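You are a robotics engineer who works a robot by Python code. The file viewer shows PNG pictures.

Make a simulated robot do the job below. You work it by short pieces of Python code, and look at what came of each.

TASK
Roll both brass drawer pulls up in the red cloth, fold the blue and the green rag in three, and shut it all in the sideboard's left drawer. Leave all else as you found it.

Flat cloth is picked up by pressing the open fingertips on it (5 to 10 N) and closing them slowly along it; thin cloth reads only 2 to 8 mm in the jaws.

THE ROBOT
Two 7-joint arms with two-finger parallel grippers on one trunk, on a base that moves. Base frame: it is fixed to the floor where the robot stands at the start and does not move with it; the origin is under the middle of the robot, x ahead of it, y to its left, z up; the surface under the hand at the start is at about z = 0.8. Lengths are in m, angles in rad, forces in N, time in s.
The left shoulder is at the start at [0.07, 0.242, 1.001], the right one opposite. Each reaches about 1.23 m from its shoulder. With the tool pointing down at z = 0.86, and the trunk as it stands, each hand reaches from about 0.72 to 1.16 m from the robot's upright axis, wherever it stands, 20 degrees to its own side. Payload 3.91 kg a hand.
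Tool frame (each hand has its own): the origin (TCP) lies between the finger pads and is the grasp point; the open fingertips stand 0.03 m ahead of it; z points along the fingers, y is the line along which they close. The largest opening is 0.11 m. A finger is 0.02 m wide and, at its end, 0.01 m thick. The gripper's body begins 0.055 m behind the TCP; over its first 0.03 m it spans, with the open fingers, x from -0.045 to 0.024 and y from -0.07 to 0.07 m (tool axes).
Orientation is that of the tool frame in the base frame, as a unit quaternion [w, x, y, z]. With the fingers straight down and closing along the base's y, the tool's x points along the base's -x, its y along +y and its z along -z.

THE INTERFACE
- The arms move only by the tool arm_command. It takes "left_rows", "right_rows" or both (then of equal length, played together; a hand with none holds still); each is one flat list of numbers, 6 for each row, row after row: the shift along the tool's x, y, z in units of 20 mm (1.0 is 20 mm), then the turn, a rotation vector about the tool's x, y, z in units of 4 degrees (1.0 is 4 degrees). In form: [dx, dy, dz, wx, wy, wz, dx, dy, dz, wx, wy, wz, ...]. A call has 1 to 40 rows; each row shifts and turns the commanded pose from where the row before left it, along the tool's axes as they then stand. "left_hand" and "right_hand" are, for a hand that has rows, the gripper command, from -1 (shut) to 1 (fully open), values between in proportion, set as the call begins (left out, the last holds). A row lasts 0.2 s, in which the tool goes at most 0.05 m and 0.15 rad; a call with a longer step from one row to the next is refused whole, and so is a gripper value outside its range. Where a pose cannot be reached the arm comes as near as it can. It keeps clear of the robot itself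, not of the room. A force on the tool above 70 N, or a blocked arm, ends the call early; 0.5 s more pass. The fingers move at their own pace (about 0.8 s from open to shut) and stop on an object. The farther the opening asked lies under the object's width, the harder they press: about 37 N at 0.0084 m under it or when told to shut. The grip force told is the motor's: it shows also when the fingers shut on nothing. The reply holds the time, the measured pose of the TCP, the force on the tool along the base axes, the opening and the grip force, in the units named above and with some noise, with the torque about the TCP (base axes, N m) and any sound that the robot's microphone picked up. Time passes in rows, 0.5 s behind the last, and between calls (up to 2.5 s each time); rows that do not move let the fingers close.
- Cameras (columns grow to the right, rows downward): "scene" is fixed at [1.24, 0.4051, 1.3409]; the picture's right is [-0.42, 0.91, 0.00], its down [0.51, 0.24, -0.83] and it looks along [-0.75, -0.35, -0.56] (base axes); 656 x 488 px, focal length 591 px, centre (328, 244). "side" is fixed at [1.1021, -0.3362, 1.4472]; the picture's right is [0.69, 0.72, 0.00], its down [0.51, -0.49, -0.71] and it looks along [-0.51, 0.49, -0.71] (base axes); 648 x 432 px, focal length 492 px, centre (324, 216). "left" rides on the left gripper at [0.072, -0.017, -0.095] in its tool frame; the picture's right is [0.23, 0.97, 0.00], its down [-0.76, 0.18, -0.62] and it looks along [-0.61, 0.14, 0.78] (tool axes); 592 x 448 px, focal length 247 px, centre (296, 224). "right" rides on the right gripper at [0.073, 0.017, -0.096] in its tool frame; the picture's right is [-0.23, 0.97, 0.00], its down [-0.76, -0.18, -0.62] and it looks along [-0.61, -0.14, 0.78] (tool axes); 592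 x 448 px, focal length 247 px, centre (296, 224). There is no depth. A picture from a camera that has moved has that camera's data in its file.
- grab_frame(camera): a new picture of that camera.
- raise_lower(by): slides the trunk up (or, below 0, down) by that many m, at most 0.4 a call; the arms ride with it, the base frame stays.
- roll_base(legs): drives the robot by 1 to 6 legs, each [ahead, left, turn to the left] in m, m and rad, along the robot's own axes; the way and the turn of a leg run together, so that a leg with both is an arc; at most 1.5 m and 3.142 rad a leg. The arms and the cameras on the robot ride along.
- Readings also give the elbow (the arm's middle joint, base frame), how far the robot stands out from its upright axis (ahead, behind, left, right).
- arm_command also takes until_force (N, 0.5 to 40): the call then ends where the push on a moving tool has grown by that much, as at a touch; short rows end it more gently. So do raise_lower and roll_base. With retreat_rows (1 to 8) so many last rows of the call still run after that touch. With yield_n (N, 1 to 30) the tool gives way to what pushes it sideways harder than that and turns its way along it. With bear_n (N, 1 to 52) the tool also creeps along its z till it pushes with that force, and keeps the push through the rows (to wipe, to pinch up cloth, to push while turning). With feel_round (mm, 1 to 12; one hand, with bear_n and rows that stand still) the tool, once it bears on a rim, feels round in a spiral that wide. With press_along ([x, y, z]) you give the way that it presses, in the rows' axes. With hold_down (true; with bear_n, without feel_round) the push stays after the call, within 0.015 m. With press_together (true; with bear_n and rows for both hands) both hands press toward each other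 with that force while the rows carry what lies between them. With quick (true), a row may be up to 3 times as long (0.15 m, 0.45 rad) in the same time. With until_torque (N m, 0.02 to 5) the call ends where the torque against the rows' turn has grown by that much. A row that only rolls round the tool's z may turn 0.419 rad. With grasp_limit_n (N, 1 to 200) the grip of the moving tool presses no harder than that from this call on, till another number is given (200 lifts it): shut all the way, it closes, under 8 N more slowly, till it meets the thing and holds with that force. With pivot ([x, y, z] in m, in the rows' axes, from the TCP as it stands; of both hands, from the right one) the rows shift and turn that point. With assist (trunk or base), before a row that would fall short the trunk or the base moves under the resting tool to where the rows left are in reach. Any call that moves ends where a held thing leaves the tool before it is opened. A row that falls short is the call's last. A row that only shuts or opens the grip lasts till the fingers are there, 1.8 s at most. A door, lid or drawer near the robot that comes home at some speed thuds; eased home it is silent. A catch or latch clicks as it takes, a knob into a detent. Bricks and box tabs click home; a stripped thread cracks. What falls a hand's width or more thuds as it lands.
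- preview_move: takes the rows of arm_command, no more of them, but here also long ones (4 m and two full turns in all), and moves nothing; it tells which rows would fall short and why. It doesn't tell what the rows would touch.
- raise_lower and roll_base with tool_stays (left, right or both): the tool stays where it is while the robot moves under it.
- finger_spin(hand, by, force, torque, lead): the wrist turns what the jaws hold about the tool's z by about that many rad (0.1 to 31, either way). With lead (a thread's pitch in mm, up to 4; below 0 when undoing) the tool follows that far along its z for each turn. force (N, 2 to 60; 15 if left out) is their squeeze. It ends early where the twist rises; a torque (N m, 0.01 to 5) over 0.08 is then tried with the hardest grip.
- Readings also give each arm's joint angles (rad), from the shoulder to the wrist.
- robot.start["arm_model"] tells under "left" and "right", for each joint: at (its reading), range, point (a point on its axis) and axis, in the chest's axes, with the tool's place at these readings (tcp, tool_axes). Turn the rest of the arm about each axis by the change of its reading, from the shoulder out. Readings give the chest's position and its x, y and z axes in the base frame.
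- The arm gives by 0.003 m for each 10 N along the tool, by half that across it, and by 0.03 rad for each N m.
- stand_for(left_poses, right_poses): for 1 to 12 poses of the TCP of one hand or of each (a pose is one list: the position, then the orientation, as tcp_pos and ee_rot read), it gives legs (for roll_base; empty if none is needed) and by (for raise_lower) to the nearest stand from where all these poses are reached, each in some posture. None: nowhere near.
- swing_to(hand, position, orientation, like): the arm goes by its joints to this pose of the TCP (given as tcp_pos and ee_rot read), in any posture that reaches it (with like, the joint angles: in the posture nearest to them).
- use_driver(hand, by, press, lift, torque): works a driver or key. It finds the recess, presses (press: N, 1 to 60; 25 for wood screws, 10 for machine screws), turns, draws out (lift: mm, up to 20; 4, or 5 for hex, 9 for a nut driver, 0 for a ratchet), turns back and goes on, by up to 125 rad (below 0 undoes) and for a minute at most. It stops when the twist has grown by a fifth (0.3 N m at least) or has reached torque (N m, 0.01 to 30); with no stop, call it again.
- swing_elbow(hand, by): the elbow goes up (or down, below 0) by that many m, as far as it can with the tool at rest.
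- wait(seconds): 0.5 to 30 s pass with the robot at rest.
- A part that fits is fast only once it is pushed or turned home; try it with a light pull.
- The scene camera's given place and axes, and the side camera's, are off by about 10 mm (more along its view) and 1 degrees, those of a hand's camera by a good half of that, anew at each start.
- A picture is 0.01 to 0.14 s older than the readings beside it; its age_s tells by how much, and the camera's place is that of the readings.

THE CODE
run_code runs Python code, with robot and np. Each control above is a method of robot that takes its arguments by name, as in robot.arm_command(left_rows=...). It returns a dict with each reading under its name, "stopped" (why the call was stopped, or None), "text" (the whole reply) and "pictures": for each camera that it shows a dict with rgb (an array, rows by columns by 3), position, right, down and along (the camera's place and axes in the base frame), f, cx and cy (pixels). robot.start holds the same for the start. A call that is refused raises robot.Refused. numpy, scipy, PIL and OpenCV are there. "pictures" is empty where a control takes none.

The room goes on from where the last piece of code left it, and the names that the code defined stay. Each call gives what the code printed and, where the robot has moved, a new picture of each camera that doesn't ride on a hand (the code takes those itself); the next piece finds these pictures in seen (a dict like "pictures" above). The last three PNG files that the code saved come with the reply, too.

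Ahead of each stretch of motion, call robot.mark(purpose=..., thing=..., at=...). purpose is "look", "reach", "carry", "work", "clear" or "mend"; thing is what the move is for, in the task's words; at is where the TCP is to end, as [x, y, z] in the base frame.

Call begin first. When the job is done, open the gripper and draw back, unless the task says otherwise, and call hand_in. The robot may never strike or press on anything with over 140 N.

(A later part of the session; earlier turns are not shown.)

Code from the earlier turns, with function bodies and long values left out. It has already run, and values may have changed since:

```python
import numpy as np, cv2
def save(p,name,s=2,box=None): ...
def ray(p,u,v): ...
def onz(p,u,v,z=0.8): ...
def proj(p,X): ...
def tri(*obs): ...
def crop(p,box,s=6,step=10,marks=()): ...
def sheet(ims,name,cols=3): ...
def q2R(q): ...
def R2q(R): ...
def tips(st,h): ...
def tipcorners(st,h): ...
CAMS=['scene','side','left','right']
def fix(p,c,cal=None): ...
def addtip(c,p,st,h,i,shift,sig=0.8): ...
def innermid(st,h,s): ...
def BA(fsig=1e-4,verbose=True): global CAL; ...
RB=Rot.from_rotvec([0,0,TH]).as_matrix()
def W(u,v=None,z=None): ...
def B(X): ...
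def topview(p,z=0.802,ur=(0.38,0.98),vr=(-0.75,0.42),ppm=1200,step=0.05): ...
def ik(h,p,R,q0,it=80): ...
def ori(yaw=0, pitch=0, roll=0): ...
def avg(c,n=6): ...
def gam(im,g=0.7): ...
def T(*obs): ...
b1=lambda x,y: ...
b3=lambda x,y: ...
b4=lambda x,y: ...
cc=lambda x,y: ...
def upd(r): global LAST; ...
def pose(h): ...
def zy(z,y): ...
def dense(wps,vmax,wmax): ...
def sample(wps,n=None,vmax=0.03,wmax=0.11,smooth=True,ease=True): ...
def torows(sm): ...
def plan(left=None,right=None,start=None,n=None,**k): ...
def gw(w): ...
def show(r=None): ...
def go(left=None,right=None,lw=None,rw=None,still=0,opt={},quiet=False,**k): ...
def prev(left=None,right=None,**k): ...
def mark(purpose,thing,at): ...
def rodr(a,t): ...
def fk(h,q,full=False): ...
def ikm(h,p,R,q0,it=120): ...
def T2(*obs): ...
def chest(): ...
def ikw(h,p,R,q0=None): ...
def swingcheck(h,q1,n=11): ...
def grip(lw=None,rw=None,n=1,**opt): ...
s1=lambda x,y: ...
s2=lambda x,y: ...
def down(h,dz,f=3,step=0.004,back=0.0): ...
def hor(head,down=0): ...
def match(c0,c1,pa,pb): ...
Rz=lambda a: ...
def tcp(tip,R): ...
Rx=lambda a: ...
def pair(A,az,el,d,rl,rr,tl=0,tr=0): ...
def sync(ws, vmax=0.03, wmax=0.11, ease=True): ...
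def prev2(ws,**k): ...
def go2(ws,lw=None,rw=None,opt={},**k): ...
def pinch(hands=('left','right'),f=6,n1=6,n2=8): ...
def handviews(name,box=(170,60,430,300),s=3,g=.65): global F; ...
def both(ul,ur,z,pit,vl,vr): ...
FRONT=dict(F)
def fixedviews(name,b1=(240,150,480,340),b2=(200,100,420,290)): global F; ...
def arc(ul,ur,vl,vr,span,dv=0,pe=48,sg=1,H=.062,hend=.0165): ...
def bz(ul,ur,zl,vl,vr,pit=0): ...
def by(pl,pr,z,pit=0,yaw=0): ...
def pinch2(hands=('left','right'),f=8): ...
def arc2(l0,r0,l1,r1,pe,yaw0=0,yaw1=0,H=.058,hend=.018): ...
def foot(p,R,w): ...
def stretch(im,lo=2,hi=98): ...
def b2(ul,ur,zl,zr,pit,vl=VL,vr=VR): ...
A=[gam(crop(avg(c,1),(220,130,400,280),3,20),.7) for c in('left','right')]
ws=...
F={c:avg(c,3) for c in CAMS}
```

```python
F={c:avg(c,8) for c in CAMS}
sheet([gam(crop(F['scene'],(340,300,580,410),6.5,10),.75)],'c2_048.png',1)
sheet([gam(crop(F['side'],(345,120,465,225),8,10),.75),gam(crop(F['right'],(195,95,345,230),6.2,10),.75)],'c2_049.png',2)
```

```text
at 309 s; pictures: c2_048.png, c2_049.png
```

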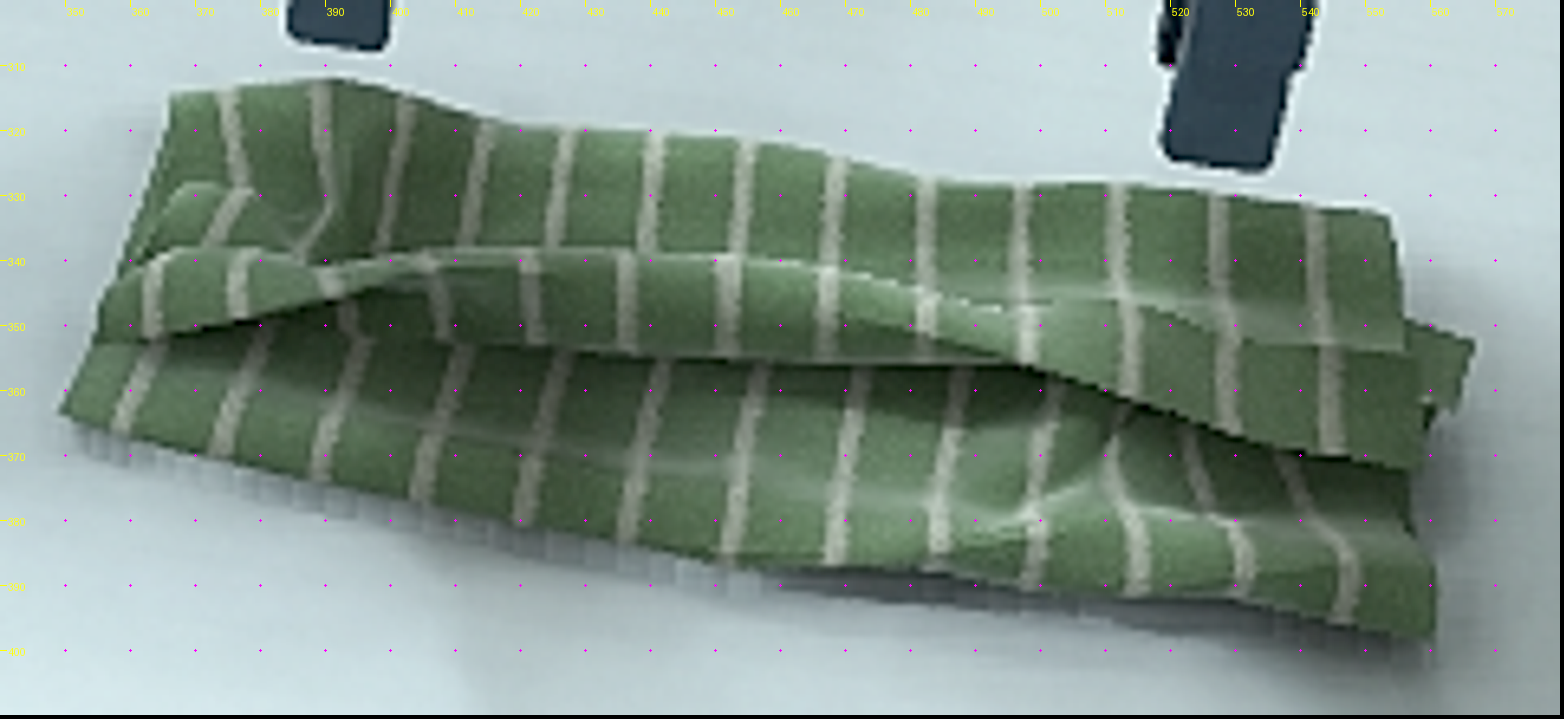

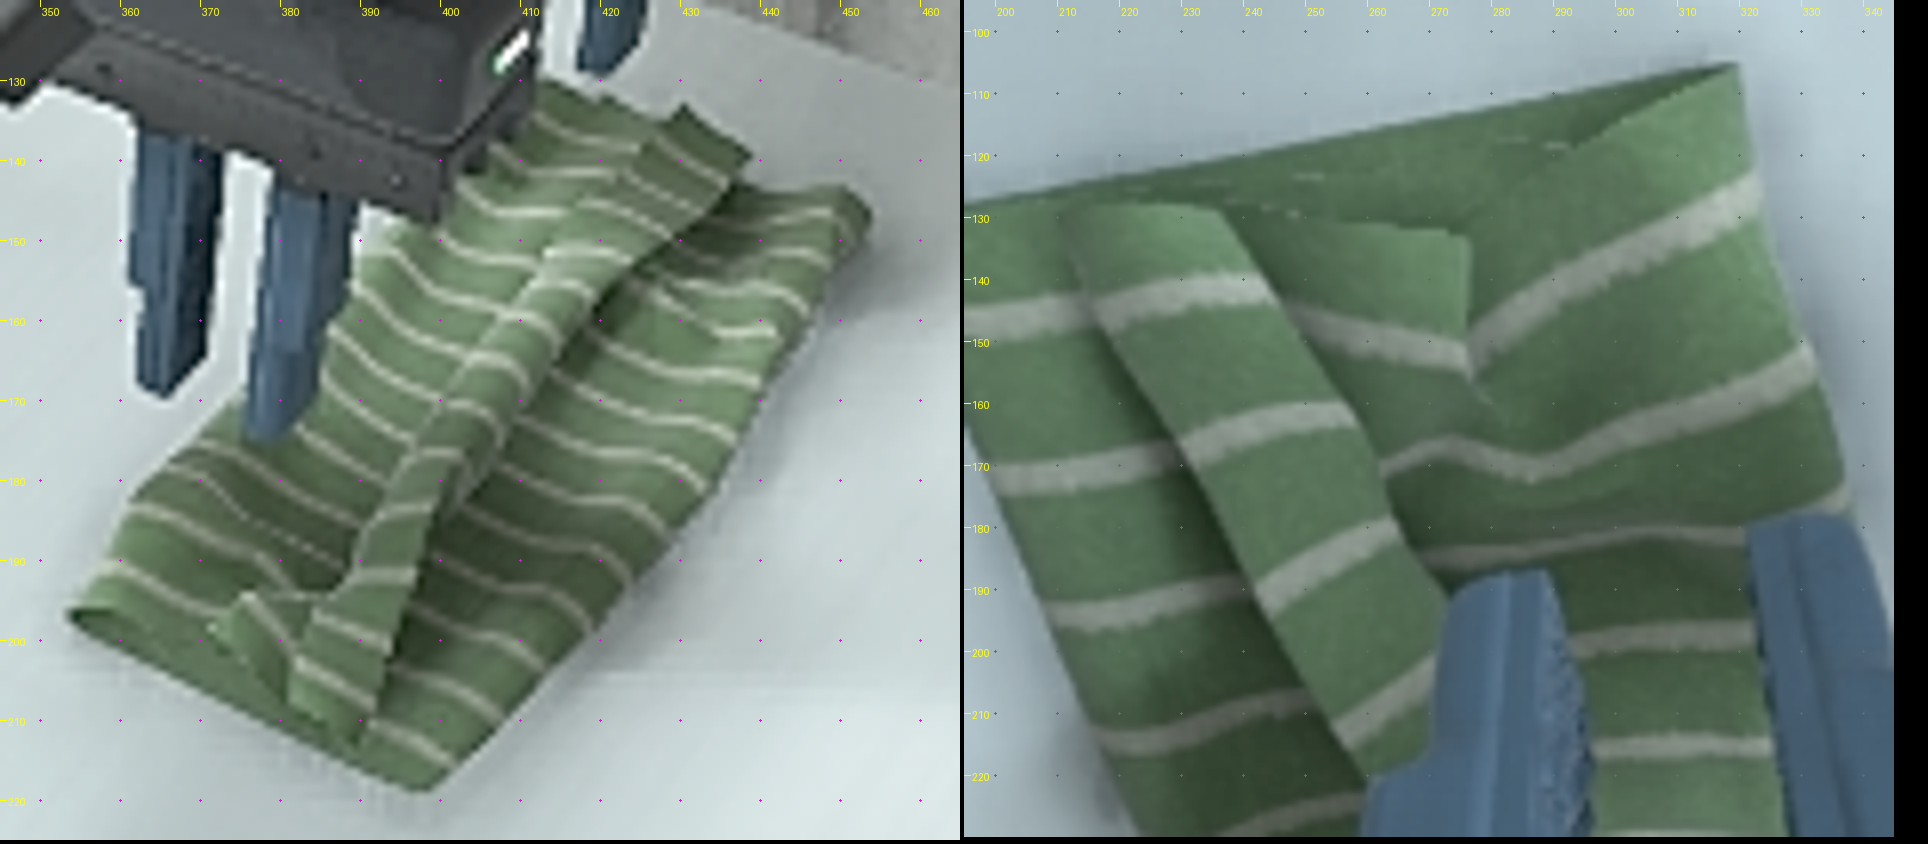

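```python
def P(n,*o):
    X,e=T(*o);print(n,X.round(4),np.round(max(e),4))
P('s1 edge',('right',245,141),('side',382,202));P('s2 edge',('right',257,161),('side',384,196));P('s3 edge',('right',264,180),('side',389,191));P('s4 edge',('right',271,202),('side',392,185))
P('s1 cr',('right',216,146),('scene',363,352));P('s2 cr',('right',231,167),('scene',377,349));P('s3 cr',('right',243,193),('scene',391,345));P('s4 cr',('right',256,214),('scene',406,341))
P('pleat',('right',276,153),('side',376,194.5))
for n,a,b in [('s5',(421,339),(402,177)),('s6',(436,339),(405,171)),('s7',(452,340),(408,165)),('s8',(467,341),(412,159.5))]: P(n+' top',('scene',*a),('side',*b))
for n,a,b in [('s5',(421,339),(394,178)),('s6',(436,339),(400,171)),('s7',(452,340),(404,165)),('s8',(467,341),(409,159)),('s9',(482,345),(412,156)),('s10',(498,347),(413,152))]: P(n+' as edge',('scene',*a),('side',*b))
P('s13 edge',('left',336,140),('scene',544,353));P('s12 edge',('left',328,162),('scene',528,352));P('s11 edge',('left',319,187),('scene',514,347))
P('s13 cr',('left',363,143),('scene',545,370));P('s12 cr',('left',357,168),('scene',529,366));P('s11 cr',('left',347,194),('scene',514,361))
P('crease2 s13',('left',265,121),('scene',541.5,331.5));P('crease2 s11',('left',264,172),('scene',511.5,328))
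sheet([gam(crop(F['left'],(255,105,385,290),5,10),.75),gam(crop(F['right'],(230,170,350,290),7,10),.75)],'c2_050.png',2)
```

```text
s1 edge [0.7321 0.0466 0.8104] 0.0005
s2 edge [0.7282 0.0618 0.812 ] 0.0003
s3 edge [0.7288 0.079  0.8113] 0.0013
s4 edge [0.7274 0.096  0.8145] 0.0003
s1 cr [0.7543 0.0453 0.8072] 0.0006
s2 cr [0.7487 0.0622 0.8106] 0.0
s3 cr [0.7452 0.0804 0.8185] 0.0008
s4 cr [0.7399 0.0983 0.824 ] 0.0002
pleat [0.713  0.0594 0.8101] 0.0003
s5 top [0.7363 0.1162 0.826 ] 0.0014
s6 top [0.7331 0.135  0.8266] 0.0015
s7 top [0.7297 0.1553 0.8261] 0.0013
s8 top [0.7291 0.1739 0.8273] 0.0015
s5 as edge [0.721  0.1164 0.8139] 0.0002
s6 as edge [0.7234 0.1356 0.8197] 0.0
s7 as edge [0.7218 0.156  0.8204] 0.0001
s8 as edge [0.723  0.1748 0.8236] 0.0001
s9 as edge [0.7209 0.1942 0.818 ] 0.0005
s10 as edge [0.7139 0.2151 0.812 ] 0.0007
s13 edge [0.7169 0.2721 0.8165] 0.0004
s12 edge [0.7168 0.2535 0.8137] 0.001
s11 edge [0.7154 0.2347 0.8181] 0.0001
s13 cr [0.7389 0.2725 0.8088] 0.0003
s12 cr [0.7403 0.2535 0.8124] 0.0007
s11 cr [0.7395 0.2336 0.8171] 0.0006
crease2 s13 [0.667  0.2727 0.8098] 0.0006
crease2 s11 [0.6712 0.234  0.8114] 0.0005
at 309 s; pictures: c2_050.png
```

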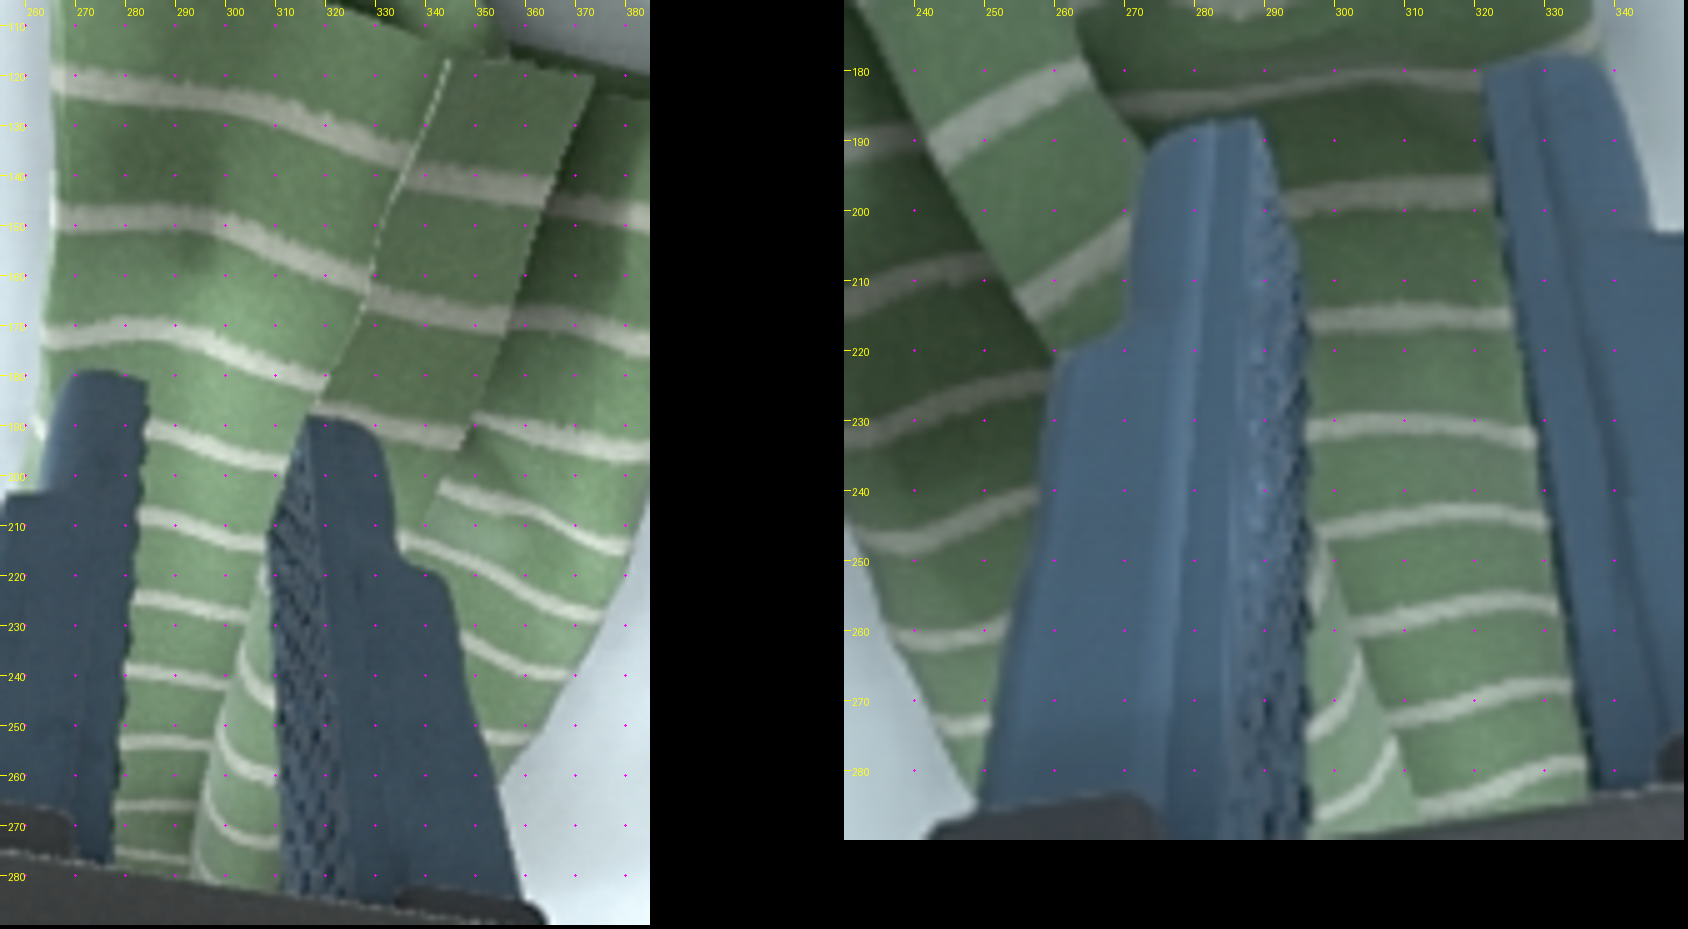

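```python
mark('work','green rag',(0.757,0.232,0.837))
r=go2([b2(0.693,0.697,0.82,0.82,0,0.234,0.093),b2(0.695,0.700,0.8075,0.8068,0,0.232,0.095)],lw=0.002,rw=0.002,vmax=.010)
r=go2([b2(0.725,0.730,0.807,0.8065,0,0.232,0.095),b2(0.752,0.757,0.807,0.8065,0,0.232,0.095)],vmax=.007)
F={c:avg(c,3) for c in CAMS}
sheet([gam(crop(F['left'],(160,60,420,290),3.5,20),.7),gam(crop(F['right'],(190,60,450,290),3.5,20),.7)],'c2_051.png',2)
sheet([topview(F['scene'],0.806,(0.6,0.85),(-0.03,0.36),2200),topview(F['side'],0.806,(0.6,0.85),(-0.03,0.36),2200)],'c2_052.png',2)
```

```text
rows 6
left p [0.6942 0.2324 0.838 ] z [-0.   -0.01 -1.  ] y [ 1.  0. -0.] F [-0.3  0.5  0. ] w 0.0 g 26.5 q [ 1.37  0.99 -1.75  1.78  1.37 -1.25 -0.73] elb [0.34 0.55 1.2 ]
right p [0.7003 0.096  0.8375] z [-0. -0. -1.] y [-1. -0.  0.] F [0.2 0.2 0.2] w 0.0 g 28.5 q [ 1.56  0.03 -2.02  1.41  1.63 -1.12 -0.2 ] elb [ 0.57 -0.34  1.25]
  > left joints allow a turn about the tool's z of: [2.269, -3.665]
  > right joints allow a turn about the tool's z of: [3.142, -2.793]
rows 10
left p [0.7519 0.2316 0.8363] z [ 0.  0. -1.] y [1.   0.01 0.  ] F [-0.8  0.2  0.1] w 0.0 g 26.8 q [ 1.38  0.91 -1.74  1.64  1.41 -1.25 -0.8 ] elb [0.37 0.53 1.2 ]
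right p [0.7567 0.094  0.8363] z [ 0.01 -0.   -1.  ] y [-1.    0.01 -0.01] F [-0.1  0.2  0. ] w 0.0 g 29.0 q [ 1.54  0.01 -2.    1.26  1.66 -1.14 -0.31] elb [ 0.56 -0.33  1.24]
  > left joints allow a turn about the tool's z of: [2.094, -3.84]
  > right joints allow a turn about the tool's z of: [3.316, -2.618]
at 314 s; pictures: scene, side, c2_051.png, c2_052.png
```

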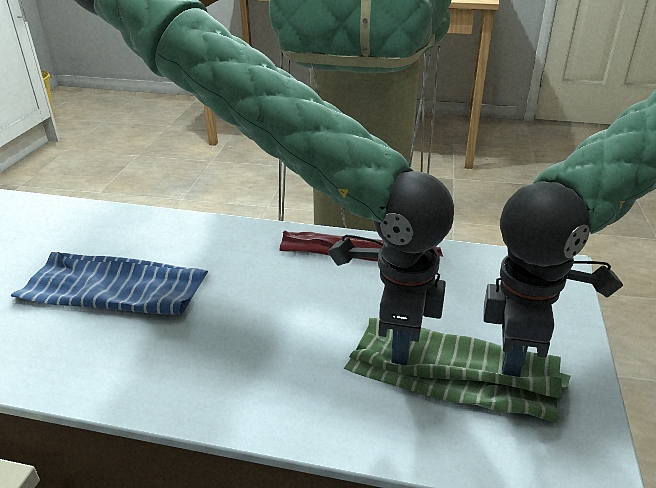

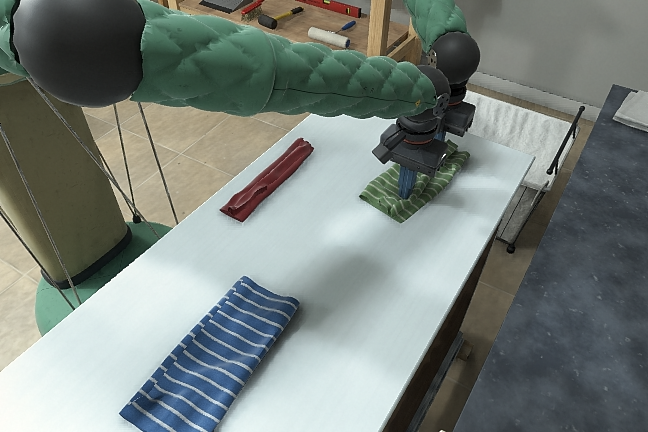

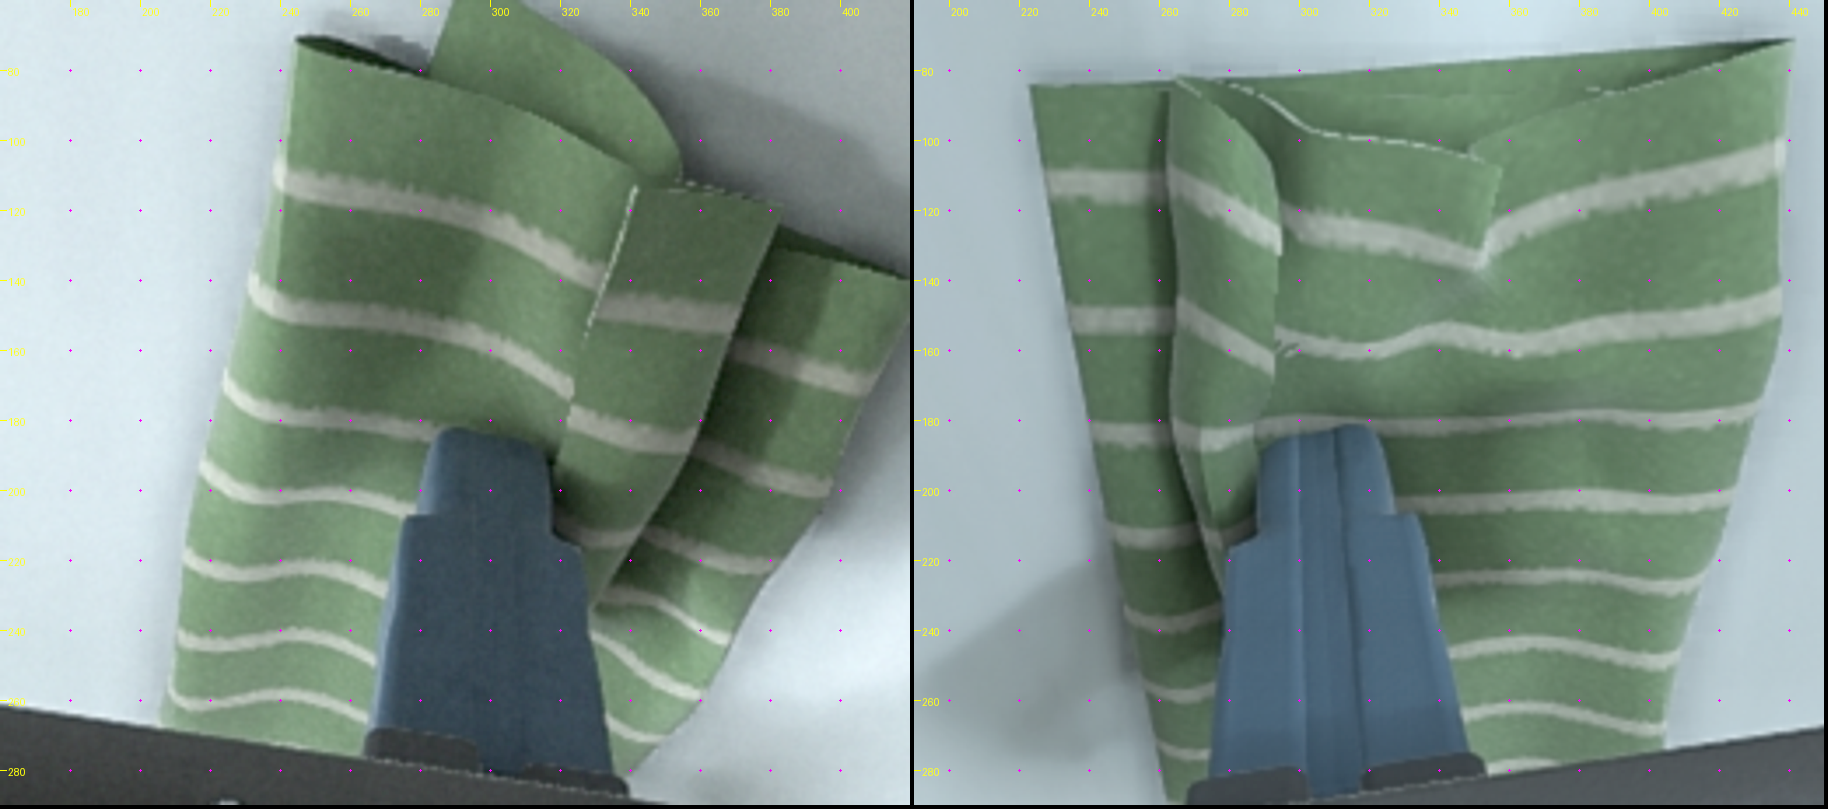

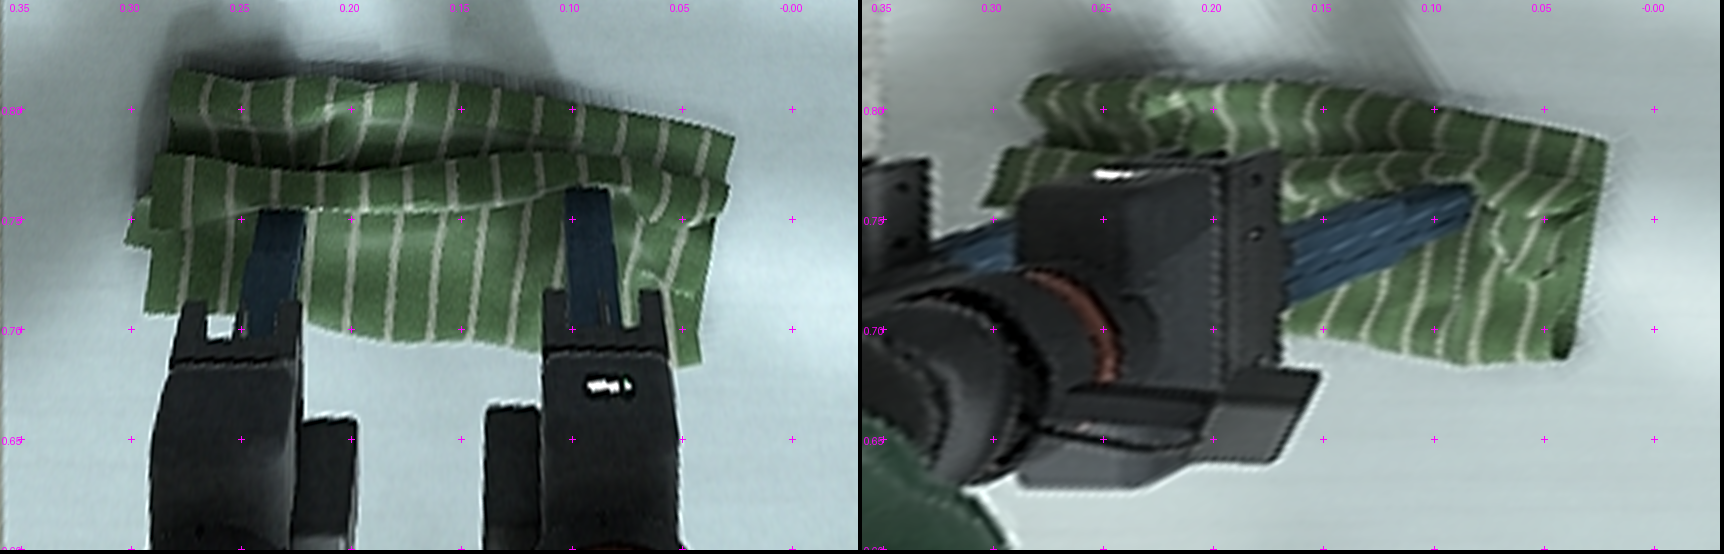

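```python
mark('work','green rag',(0.747,0.232,0.835))
r=go2([b2(0.751,0.756,0.8065,0.806,9,0.2316,0.094)],vmax=.01)
z=lambda n:{h+'_rows':[0.]*6*n for h in('left','right')}
r=upd(robot.arm_command(**z(3),bear_n=4));show(r)
for w in (0.014,0.028,0.040):
    r=upd(robot.arm_command(**z(2),left_hand=gw(w),right_hand=gw(w),bear_n=4))
show(r)
F={c:avg(c,3) for c in CAMS}
sheet([gam(crop(F['left'],(160,60,420,290),3.5,20),.7),gam(crop(F['right'],(190,60,450,290),3.5,20),.7)],'c2_053.png',2)
sheet([topview(F['scene'],0.806,(0.6,0.85),(-0.03,0.36),2200),topview(F['side'],0.806,(0.6,0.85),(-0.03,0.36),2200)],'c2_054.png',2)
```

```text
rows 2
left p [0.746  0.2316 0.837 ] z [ 0.16  0.   -0.99] y [ 0.99 -0.    0.16] F [-0.7  0.7  0. ] w 0.0 g 27.4 q [ 1.36  0.95 -1.74  1.73  1.25 -1.15 -0.72] elb [0.35 0.54 1.2 ]
right p [0.7513 0.094  0.8361] z [ 0.16  0.01 -0.99] y [-0.99 -0.   -0.16] F [ 0.3 -0.2 -0.4] w 0.0 g 28.8 q [ 1.58  0.01 -2.07  1.35  1.51 -1.04 -0.17] elb [ 0.56 -0.33  1.26]
  > left joints allow a turn about the tool's z of: [2.269, -3.84]
  > right joints allow a turn about the tool's z of: [3.142, -2.793]
left p [0.7466 0.2316 0.8334] z [ 0.16  0.   -0.99] y [ 0.99 -0.    0.16] F [0.1 0.1 1.2] w 0.0 g 27.2 q [ 1.36  0.95 -1.74  1.72  1.25 -1.14 -0.72] elb [0.35 0.54 1.19]
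right p [0.7517 0.0944 0.8338] z [ 0.16  0.01 -0.99] y [-0.99 -0.   -0.16] F [-1.1 -1.1  6.6] w 0.0 g 28.7 q [ 1.58  0.01 -2.06  1.35  1.51 -1.04 -0.17] elb [ 0.56 -0.33  1.26]
  > left joints allow a turn about the tool's z of: [2.269, -3.84]
  > right joints allow a turn about the tool's z of: [3.142, -2.793]
left p [0.7477 0.2316 0.8362] z [ 0.16  0.   -0.99] y [ 0.99 -0.    0.16] F [0.4 0.9 5. ] w 0.0403 g 0.0 q [ 1.36  0.95 -1.74  1.72  1.26 -1.15 -0.72] elb [0.35 0.54 1.19]
right p [0.7517 0.0949 0.837 ] z [ 0.15  0.01 -0.99] y [-0.99 -0.   -0.15] F [1.3 0.6 4. ] w 0.0403 g 0.1 q [ 1.58  0.01 -2.06  1.35  1.52 -1.05 -0.17] elb [ 0.56 -0.33  1.26]
  > left joints allow a turn about the tool's z of: [2.269, -3.84]
  > right joints allow a turn about the tool's z of: [3.142, -2.793]
at 318 s; pictures: scene, side, c2_053.png, c2_054.png
```

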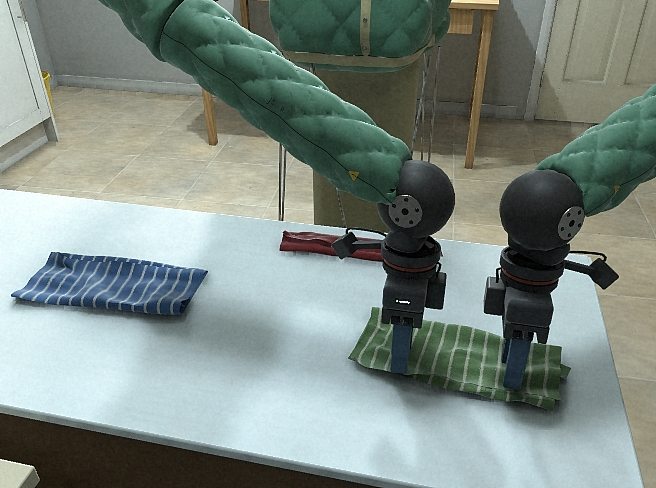

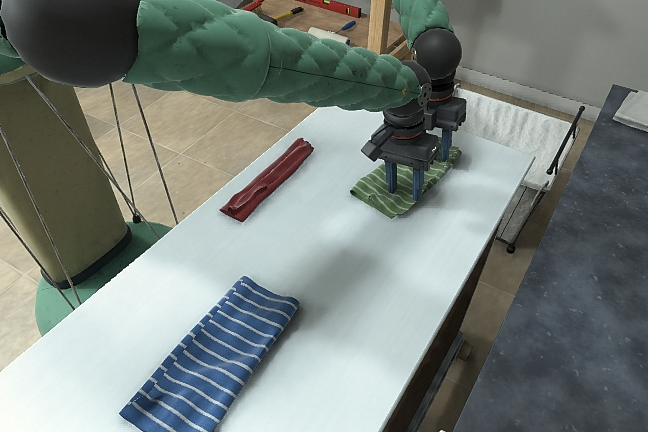

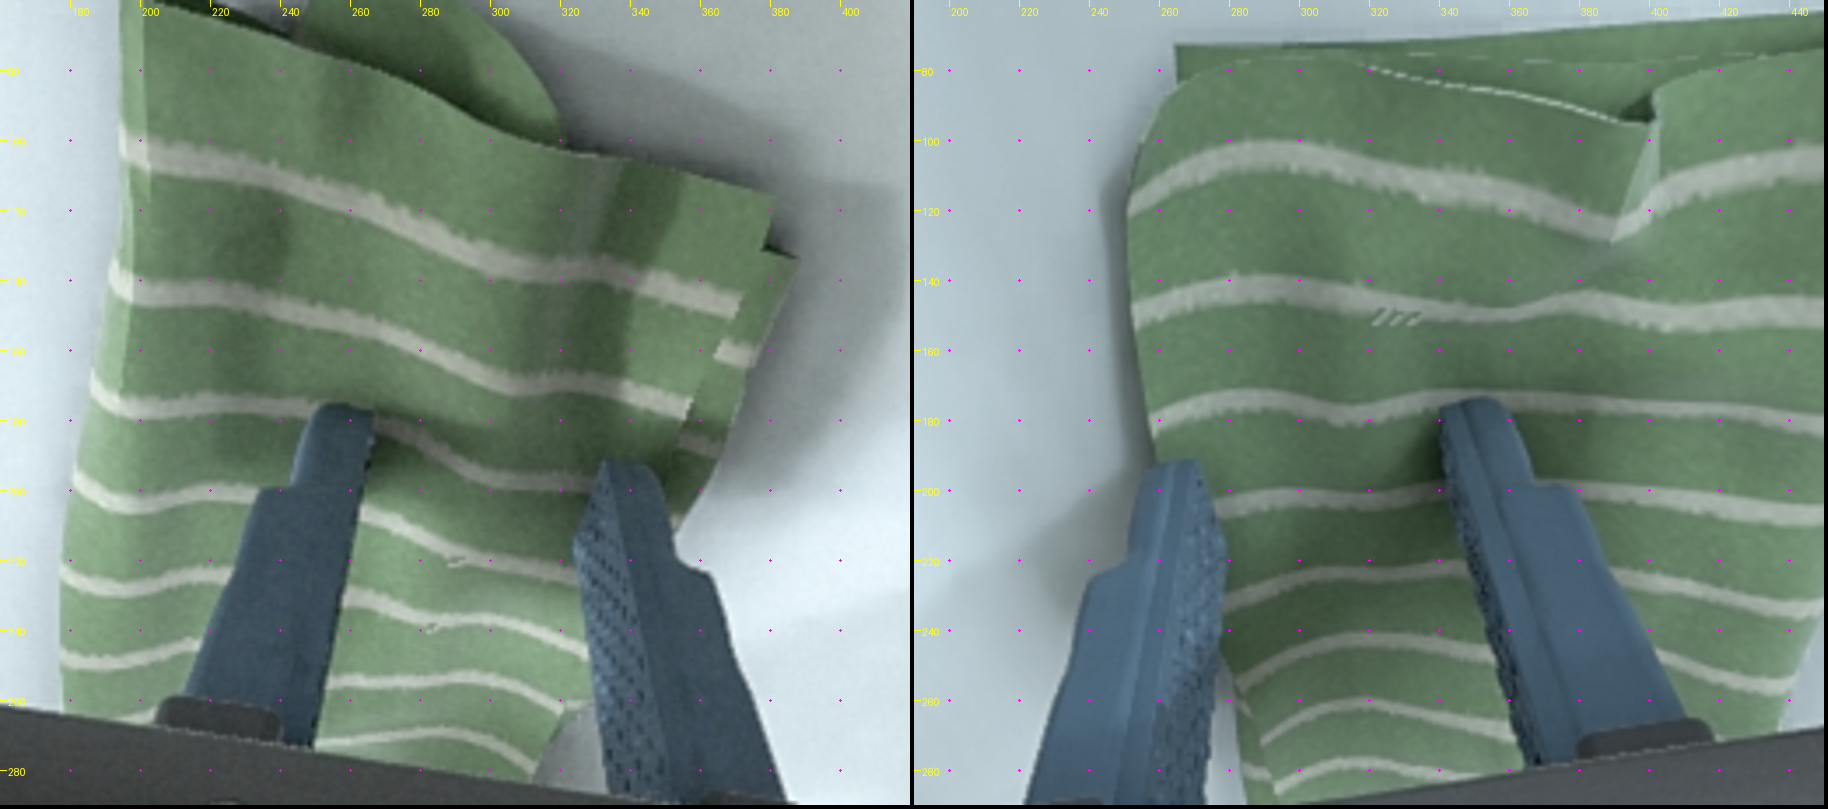

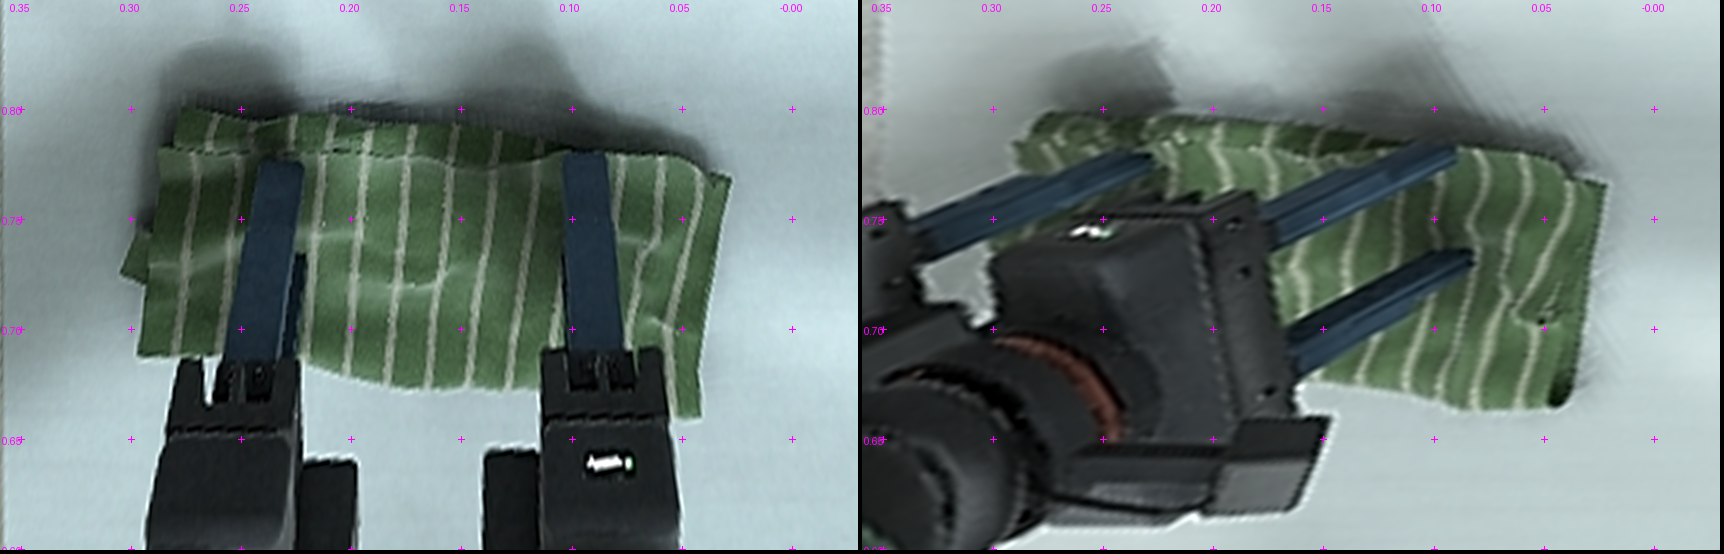

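```python
mark('work','green rag',(0.751,0.232,0.834))
r=go2([b2(0.7515,0.755,0.8035,0.8035,0,0.2316,0.0949)],vmax=.01,wmax=.08)
mark('clear','green rag',(0.73,0.235,0.90))
r=go2([b2(0.751,0.755,0.83,0.83,0,0.2316,0.0949),b2(0.73,0.733,0.875,0.875,0,0.238,0.085)],vmax=.025)
F={c:avg(c,3) for c in CAMS}
sheet([gam(crop(F['left'],(200,90,420,290),4,20),.7),gam(crop(F['right'],(190,90,410,290),4,20),.7)],'c2_055.png',2)
sheet([topview(F['scene'],0.806,(0.6,0.85),(-0.03,0.36),2200),topview(F['side'],0.806,(0.6,0.85),(-0.03,0.36),2200)],'c2_056.png',2)
```

```text
rows 3
left p [0.7512 0.2316 0.8324] z [-0. -0. -1.] y [ 1. -0. -0.] F [0.5 0.7 3.5] w 0.0403 g 0.0 q [ 1.36  0.91 -1.73  1.64  1.4  -1.25 -0.82] elb [0.37 0.53 1.19]
right p [0.7556 0.0947 0.833 ] z [ 0.  0. -1.] y [-1.  0. -0.] F [1.1 0.6 5.3] w 0.0403 g 0.1 q [ 1.53  0.01 -2.    1.26  1.66 -1.14 -0.32] elb [ 0.56 -0.33  1.24]
  > left joints allow a turn about the tool's z of: [2.094, -3.84]
  > right joints allow a turn about the tool's z of: [3.316, -2.618]
rows 4
left p [0.7297 0.2383 0.9045] z [ 0. -0. -1.] y [1. 0. 0.] F [-0.8  0.3  0.5] w 0.0403 g 0.0 q [ 1.45  0.98 -1.72  1.75  1.45 -1.33 -0.78] elb [0.35 0.55 1.22]
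right p [0.7321 0.085  0.9038] z [ 0.   -0.01 -1.  ] y [-1.  0. -0.] F [ 0.2 -0.  -0.1] w 0.0403 g 0.1 q [ 1.63  0.06 -1.97  1.4   1.69 -1.19 -0.25] elb [ 0.57 -0.36  1.28]
  > left joints allow a turn about the tool's z of: [2.094, -3.84]
  > right joints allow a turn about the tool's z of: [3.316, -2.618]
at 321 s; pictures: scene, side, c2_055.png, c2_056.png
```

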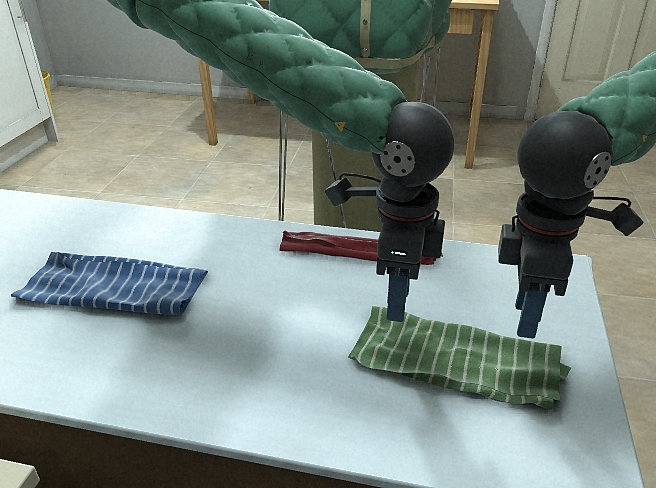

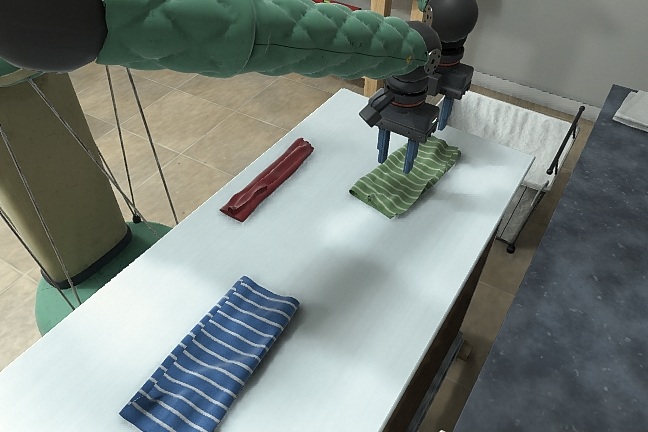

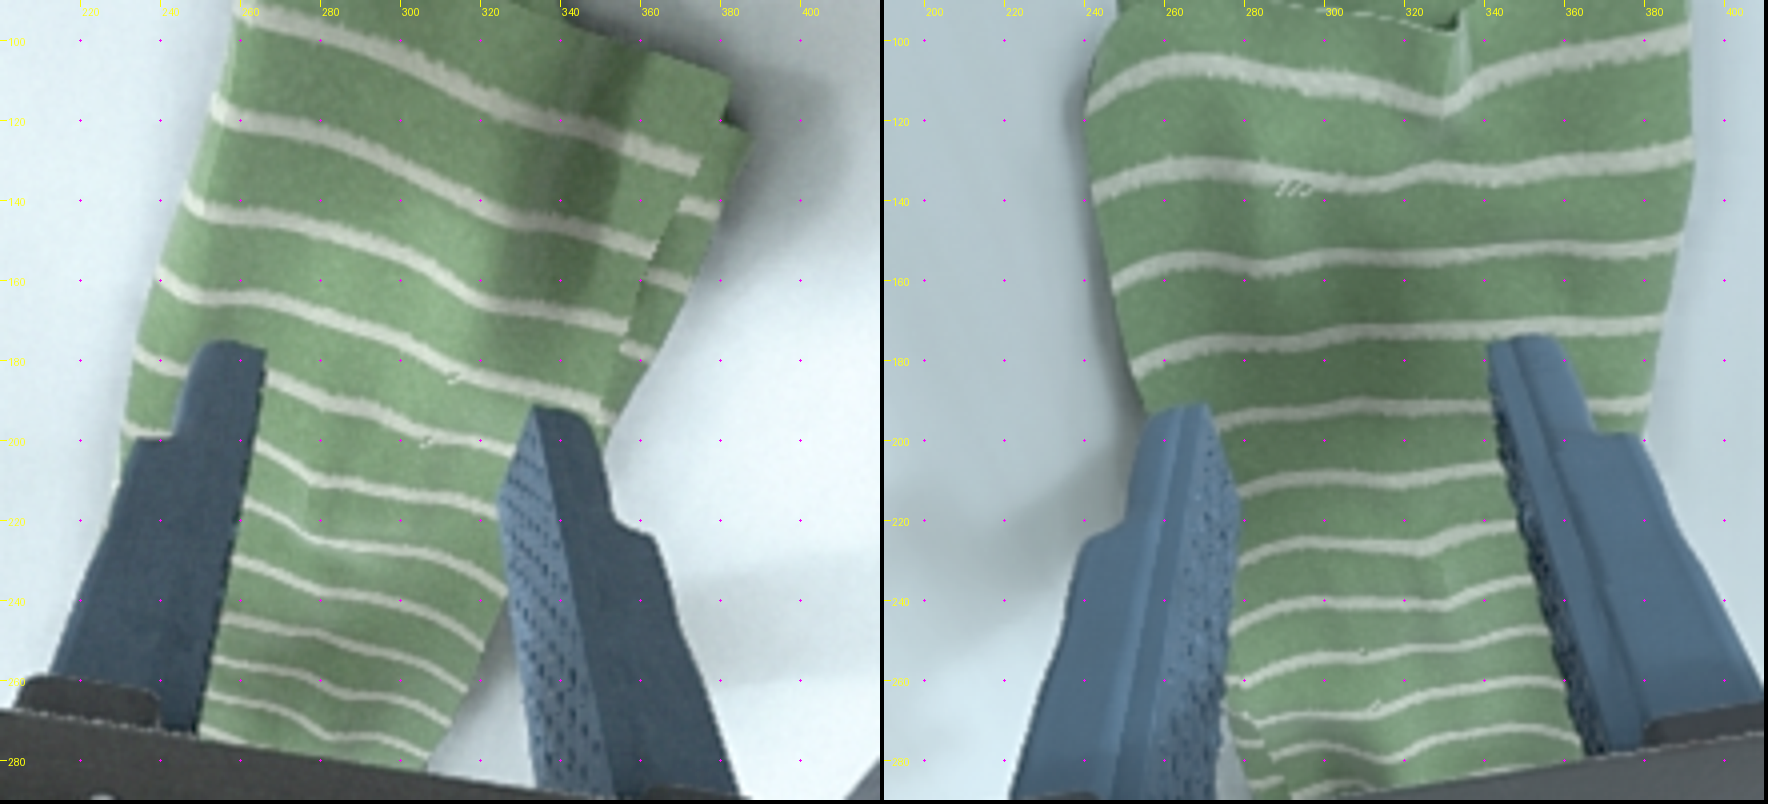

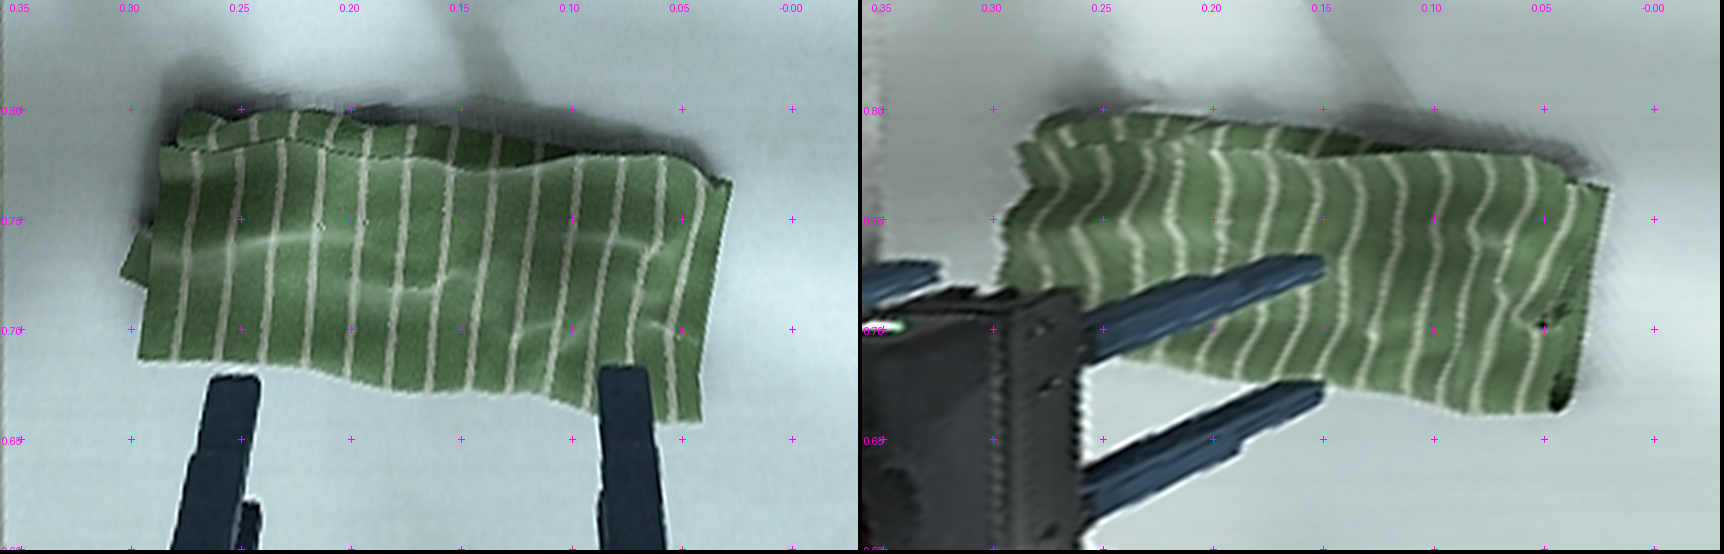

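```python
for k in FRONT: print(k,B(FRONT[k]['position']),(RB.T@FRONT[k]['along']).round(2))
sheet([gam(crop(FRONT[k],(0,0,592,448),1.6,40),.6) for k in FRONT],'c2_057.png',2)
```

```text
scene [1.3119 0.1315 1.3533] [-0.81 -0.19 -0.56]
side [ 0.9971 -0.5709  1.4439] [-0.38  0.59 -0.71]
left [0.392  0.1726 0.9083] [ 0.56 -0.6  -0.57]
right [ 0.4043 -0.1904  0.9098] [ 0.57  0.6  -0.57]
at 321 s; pictures: c2_057.png
```

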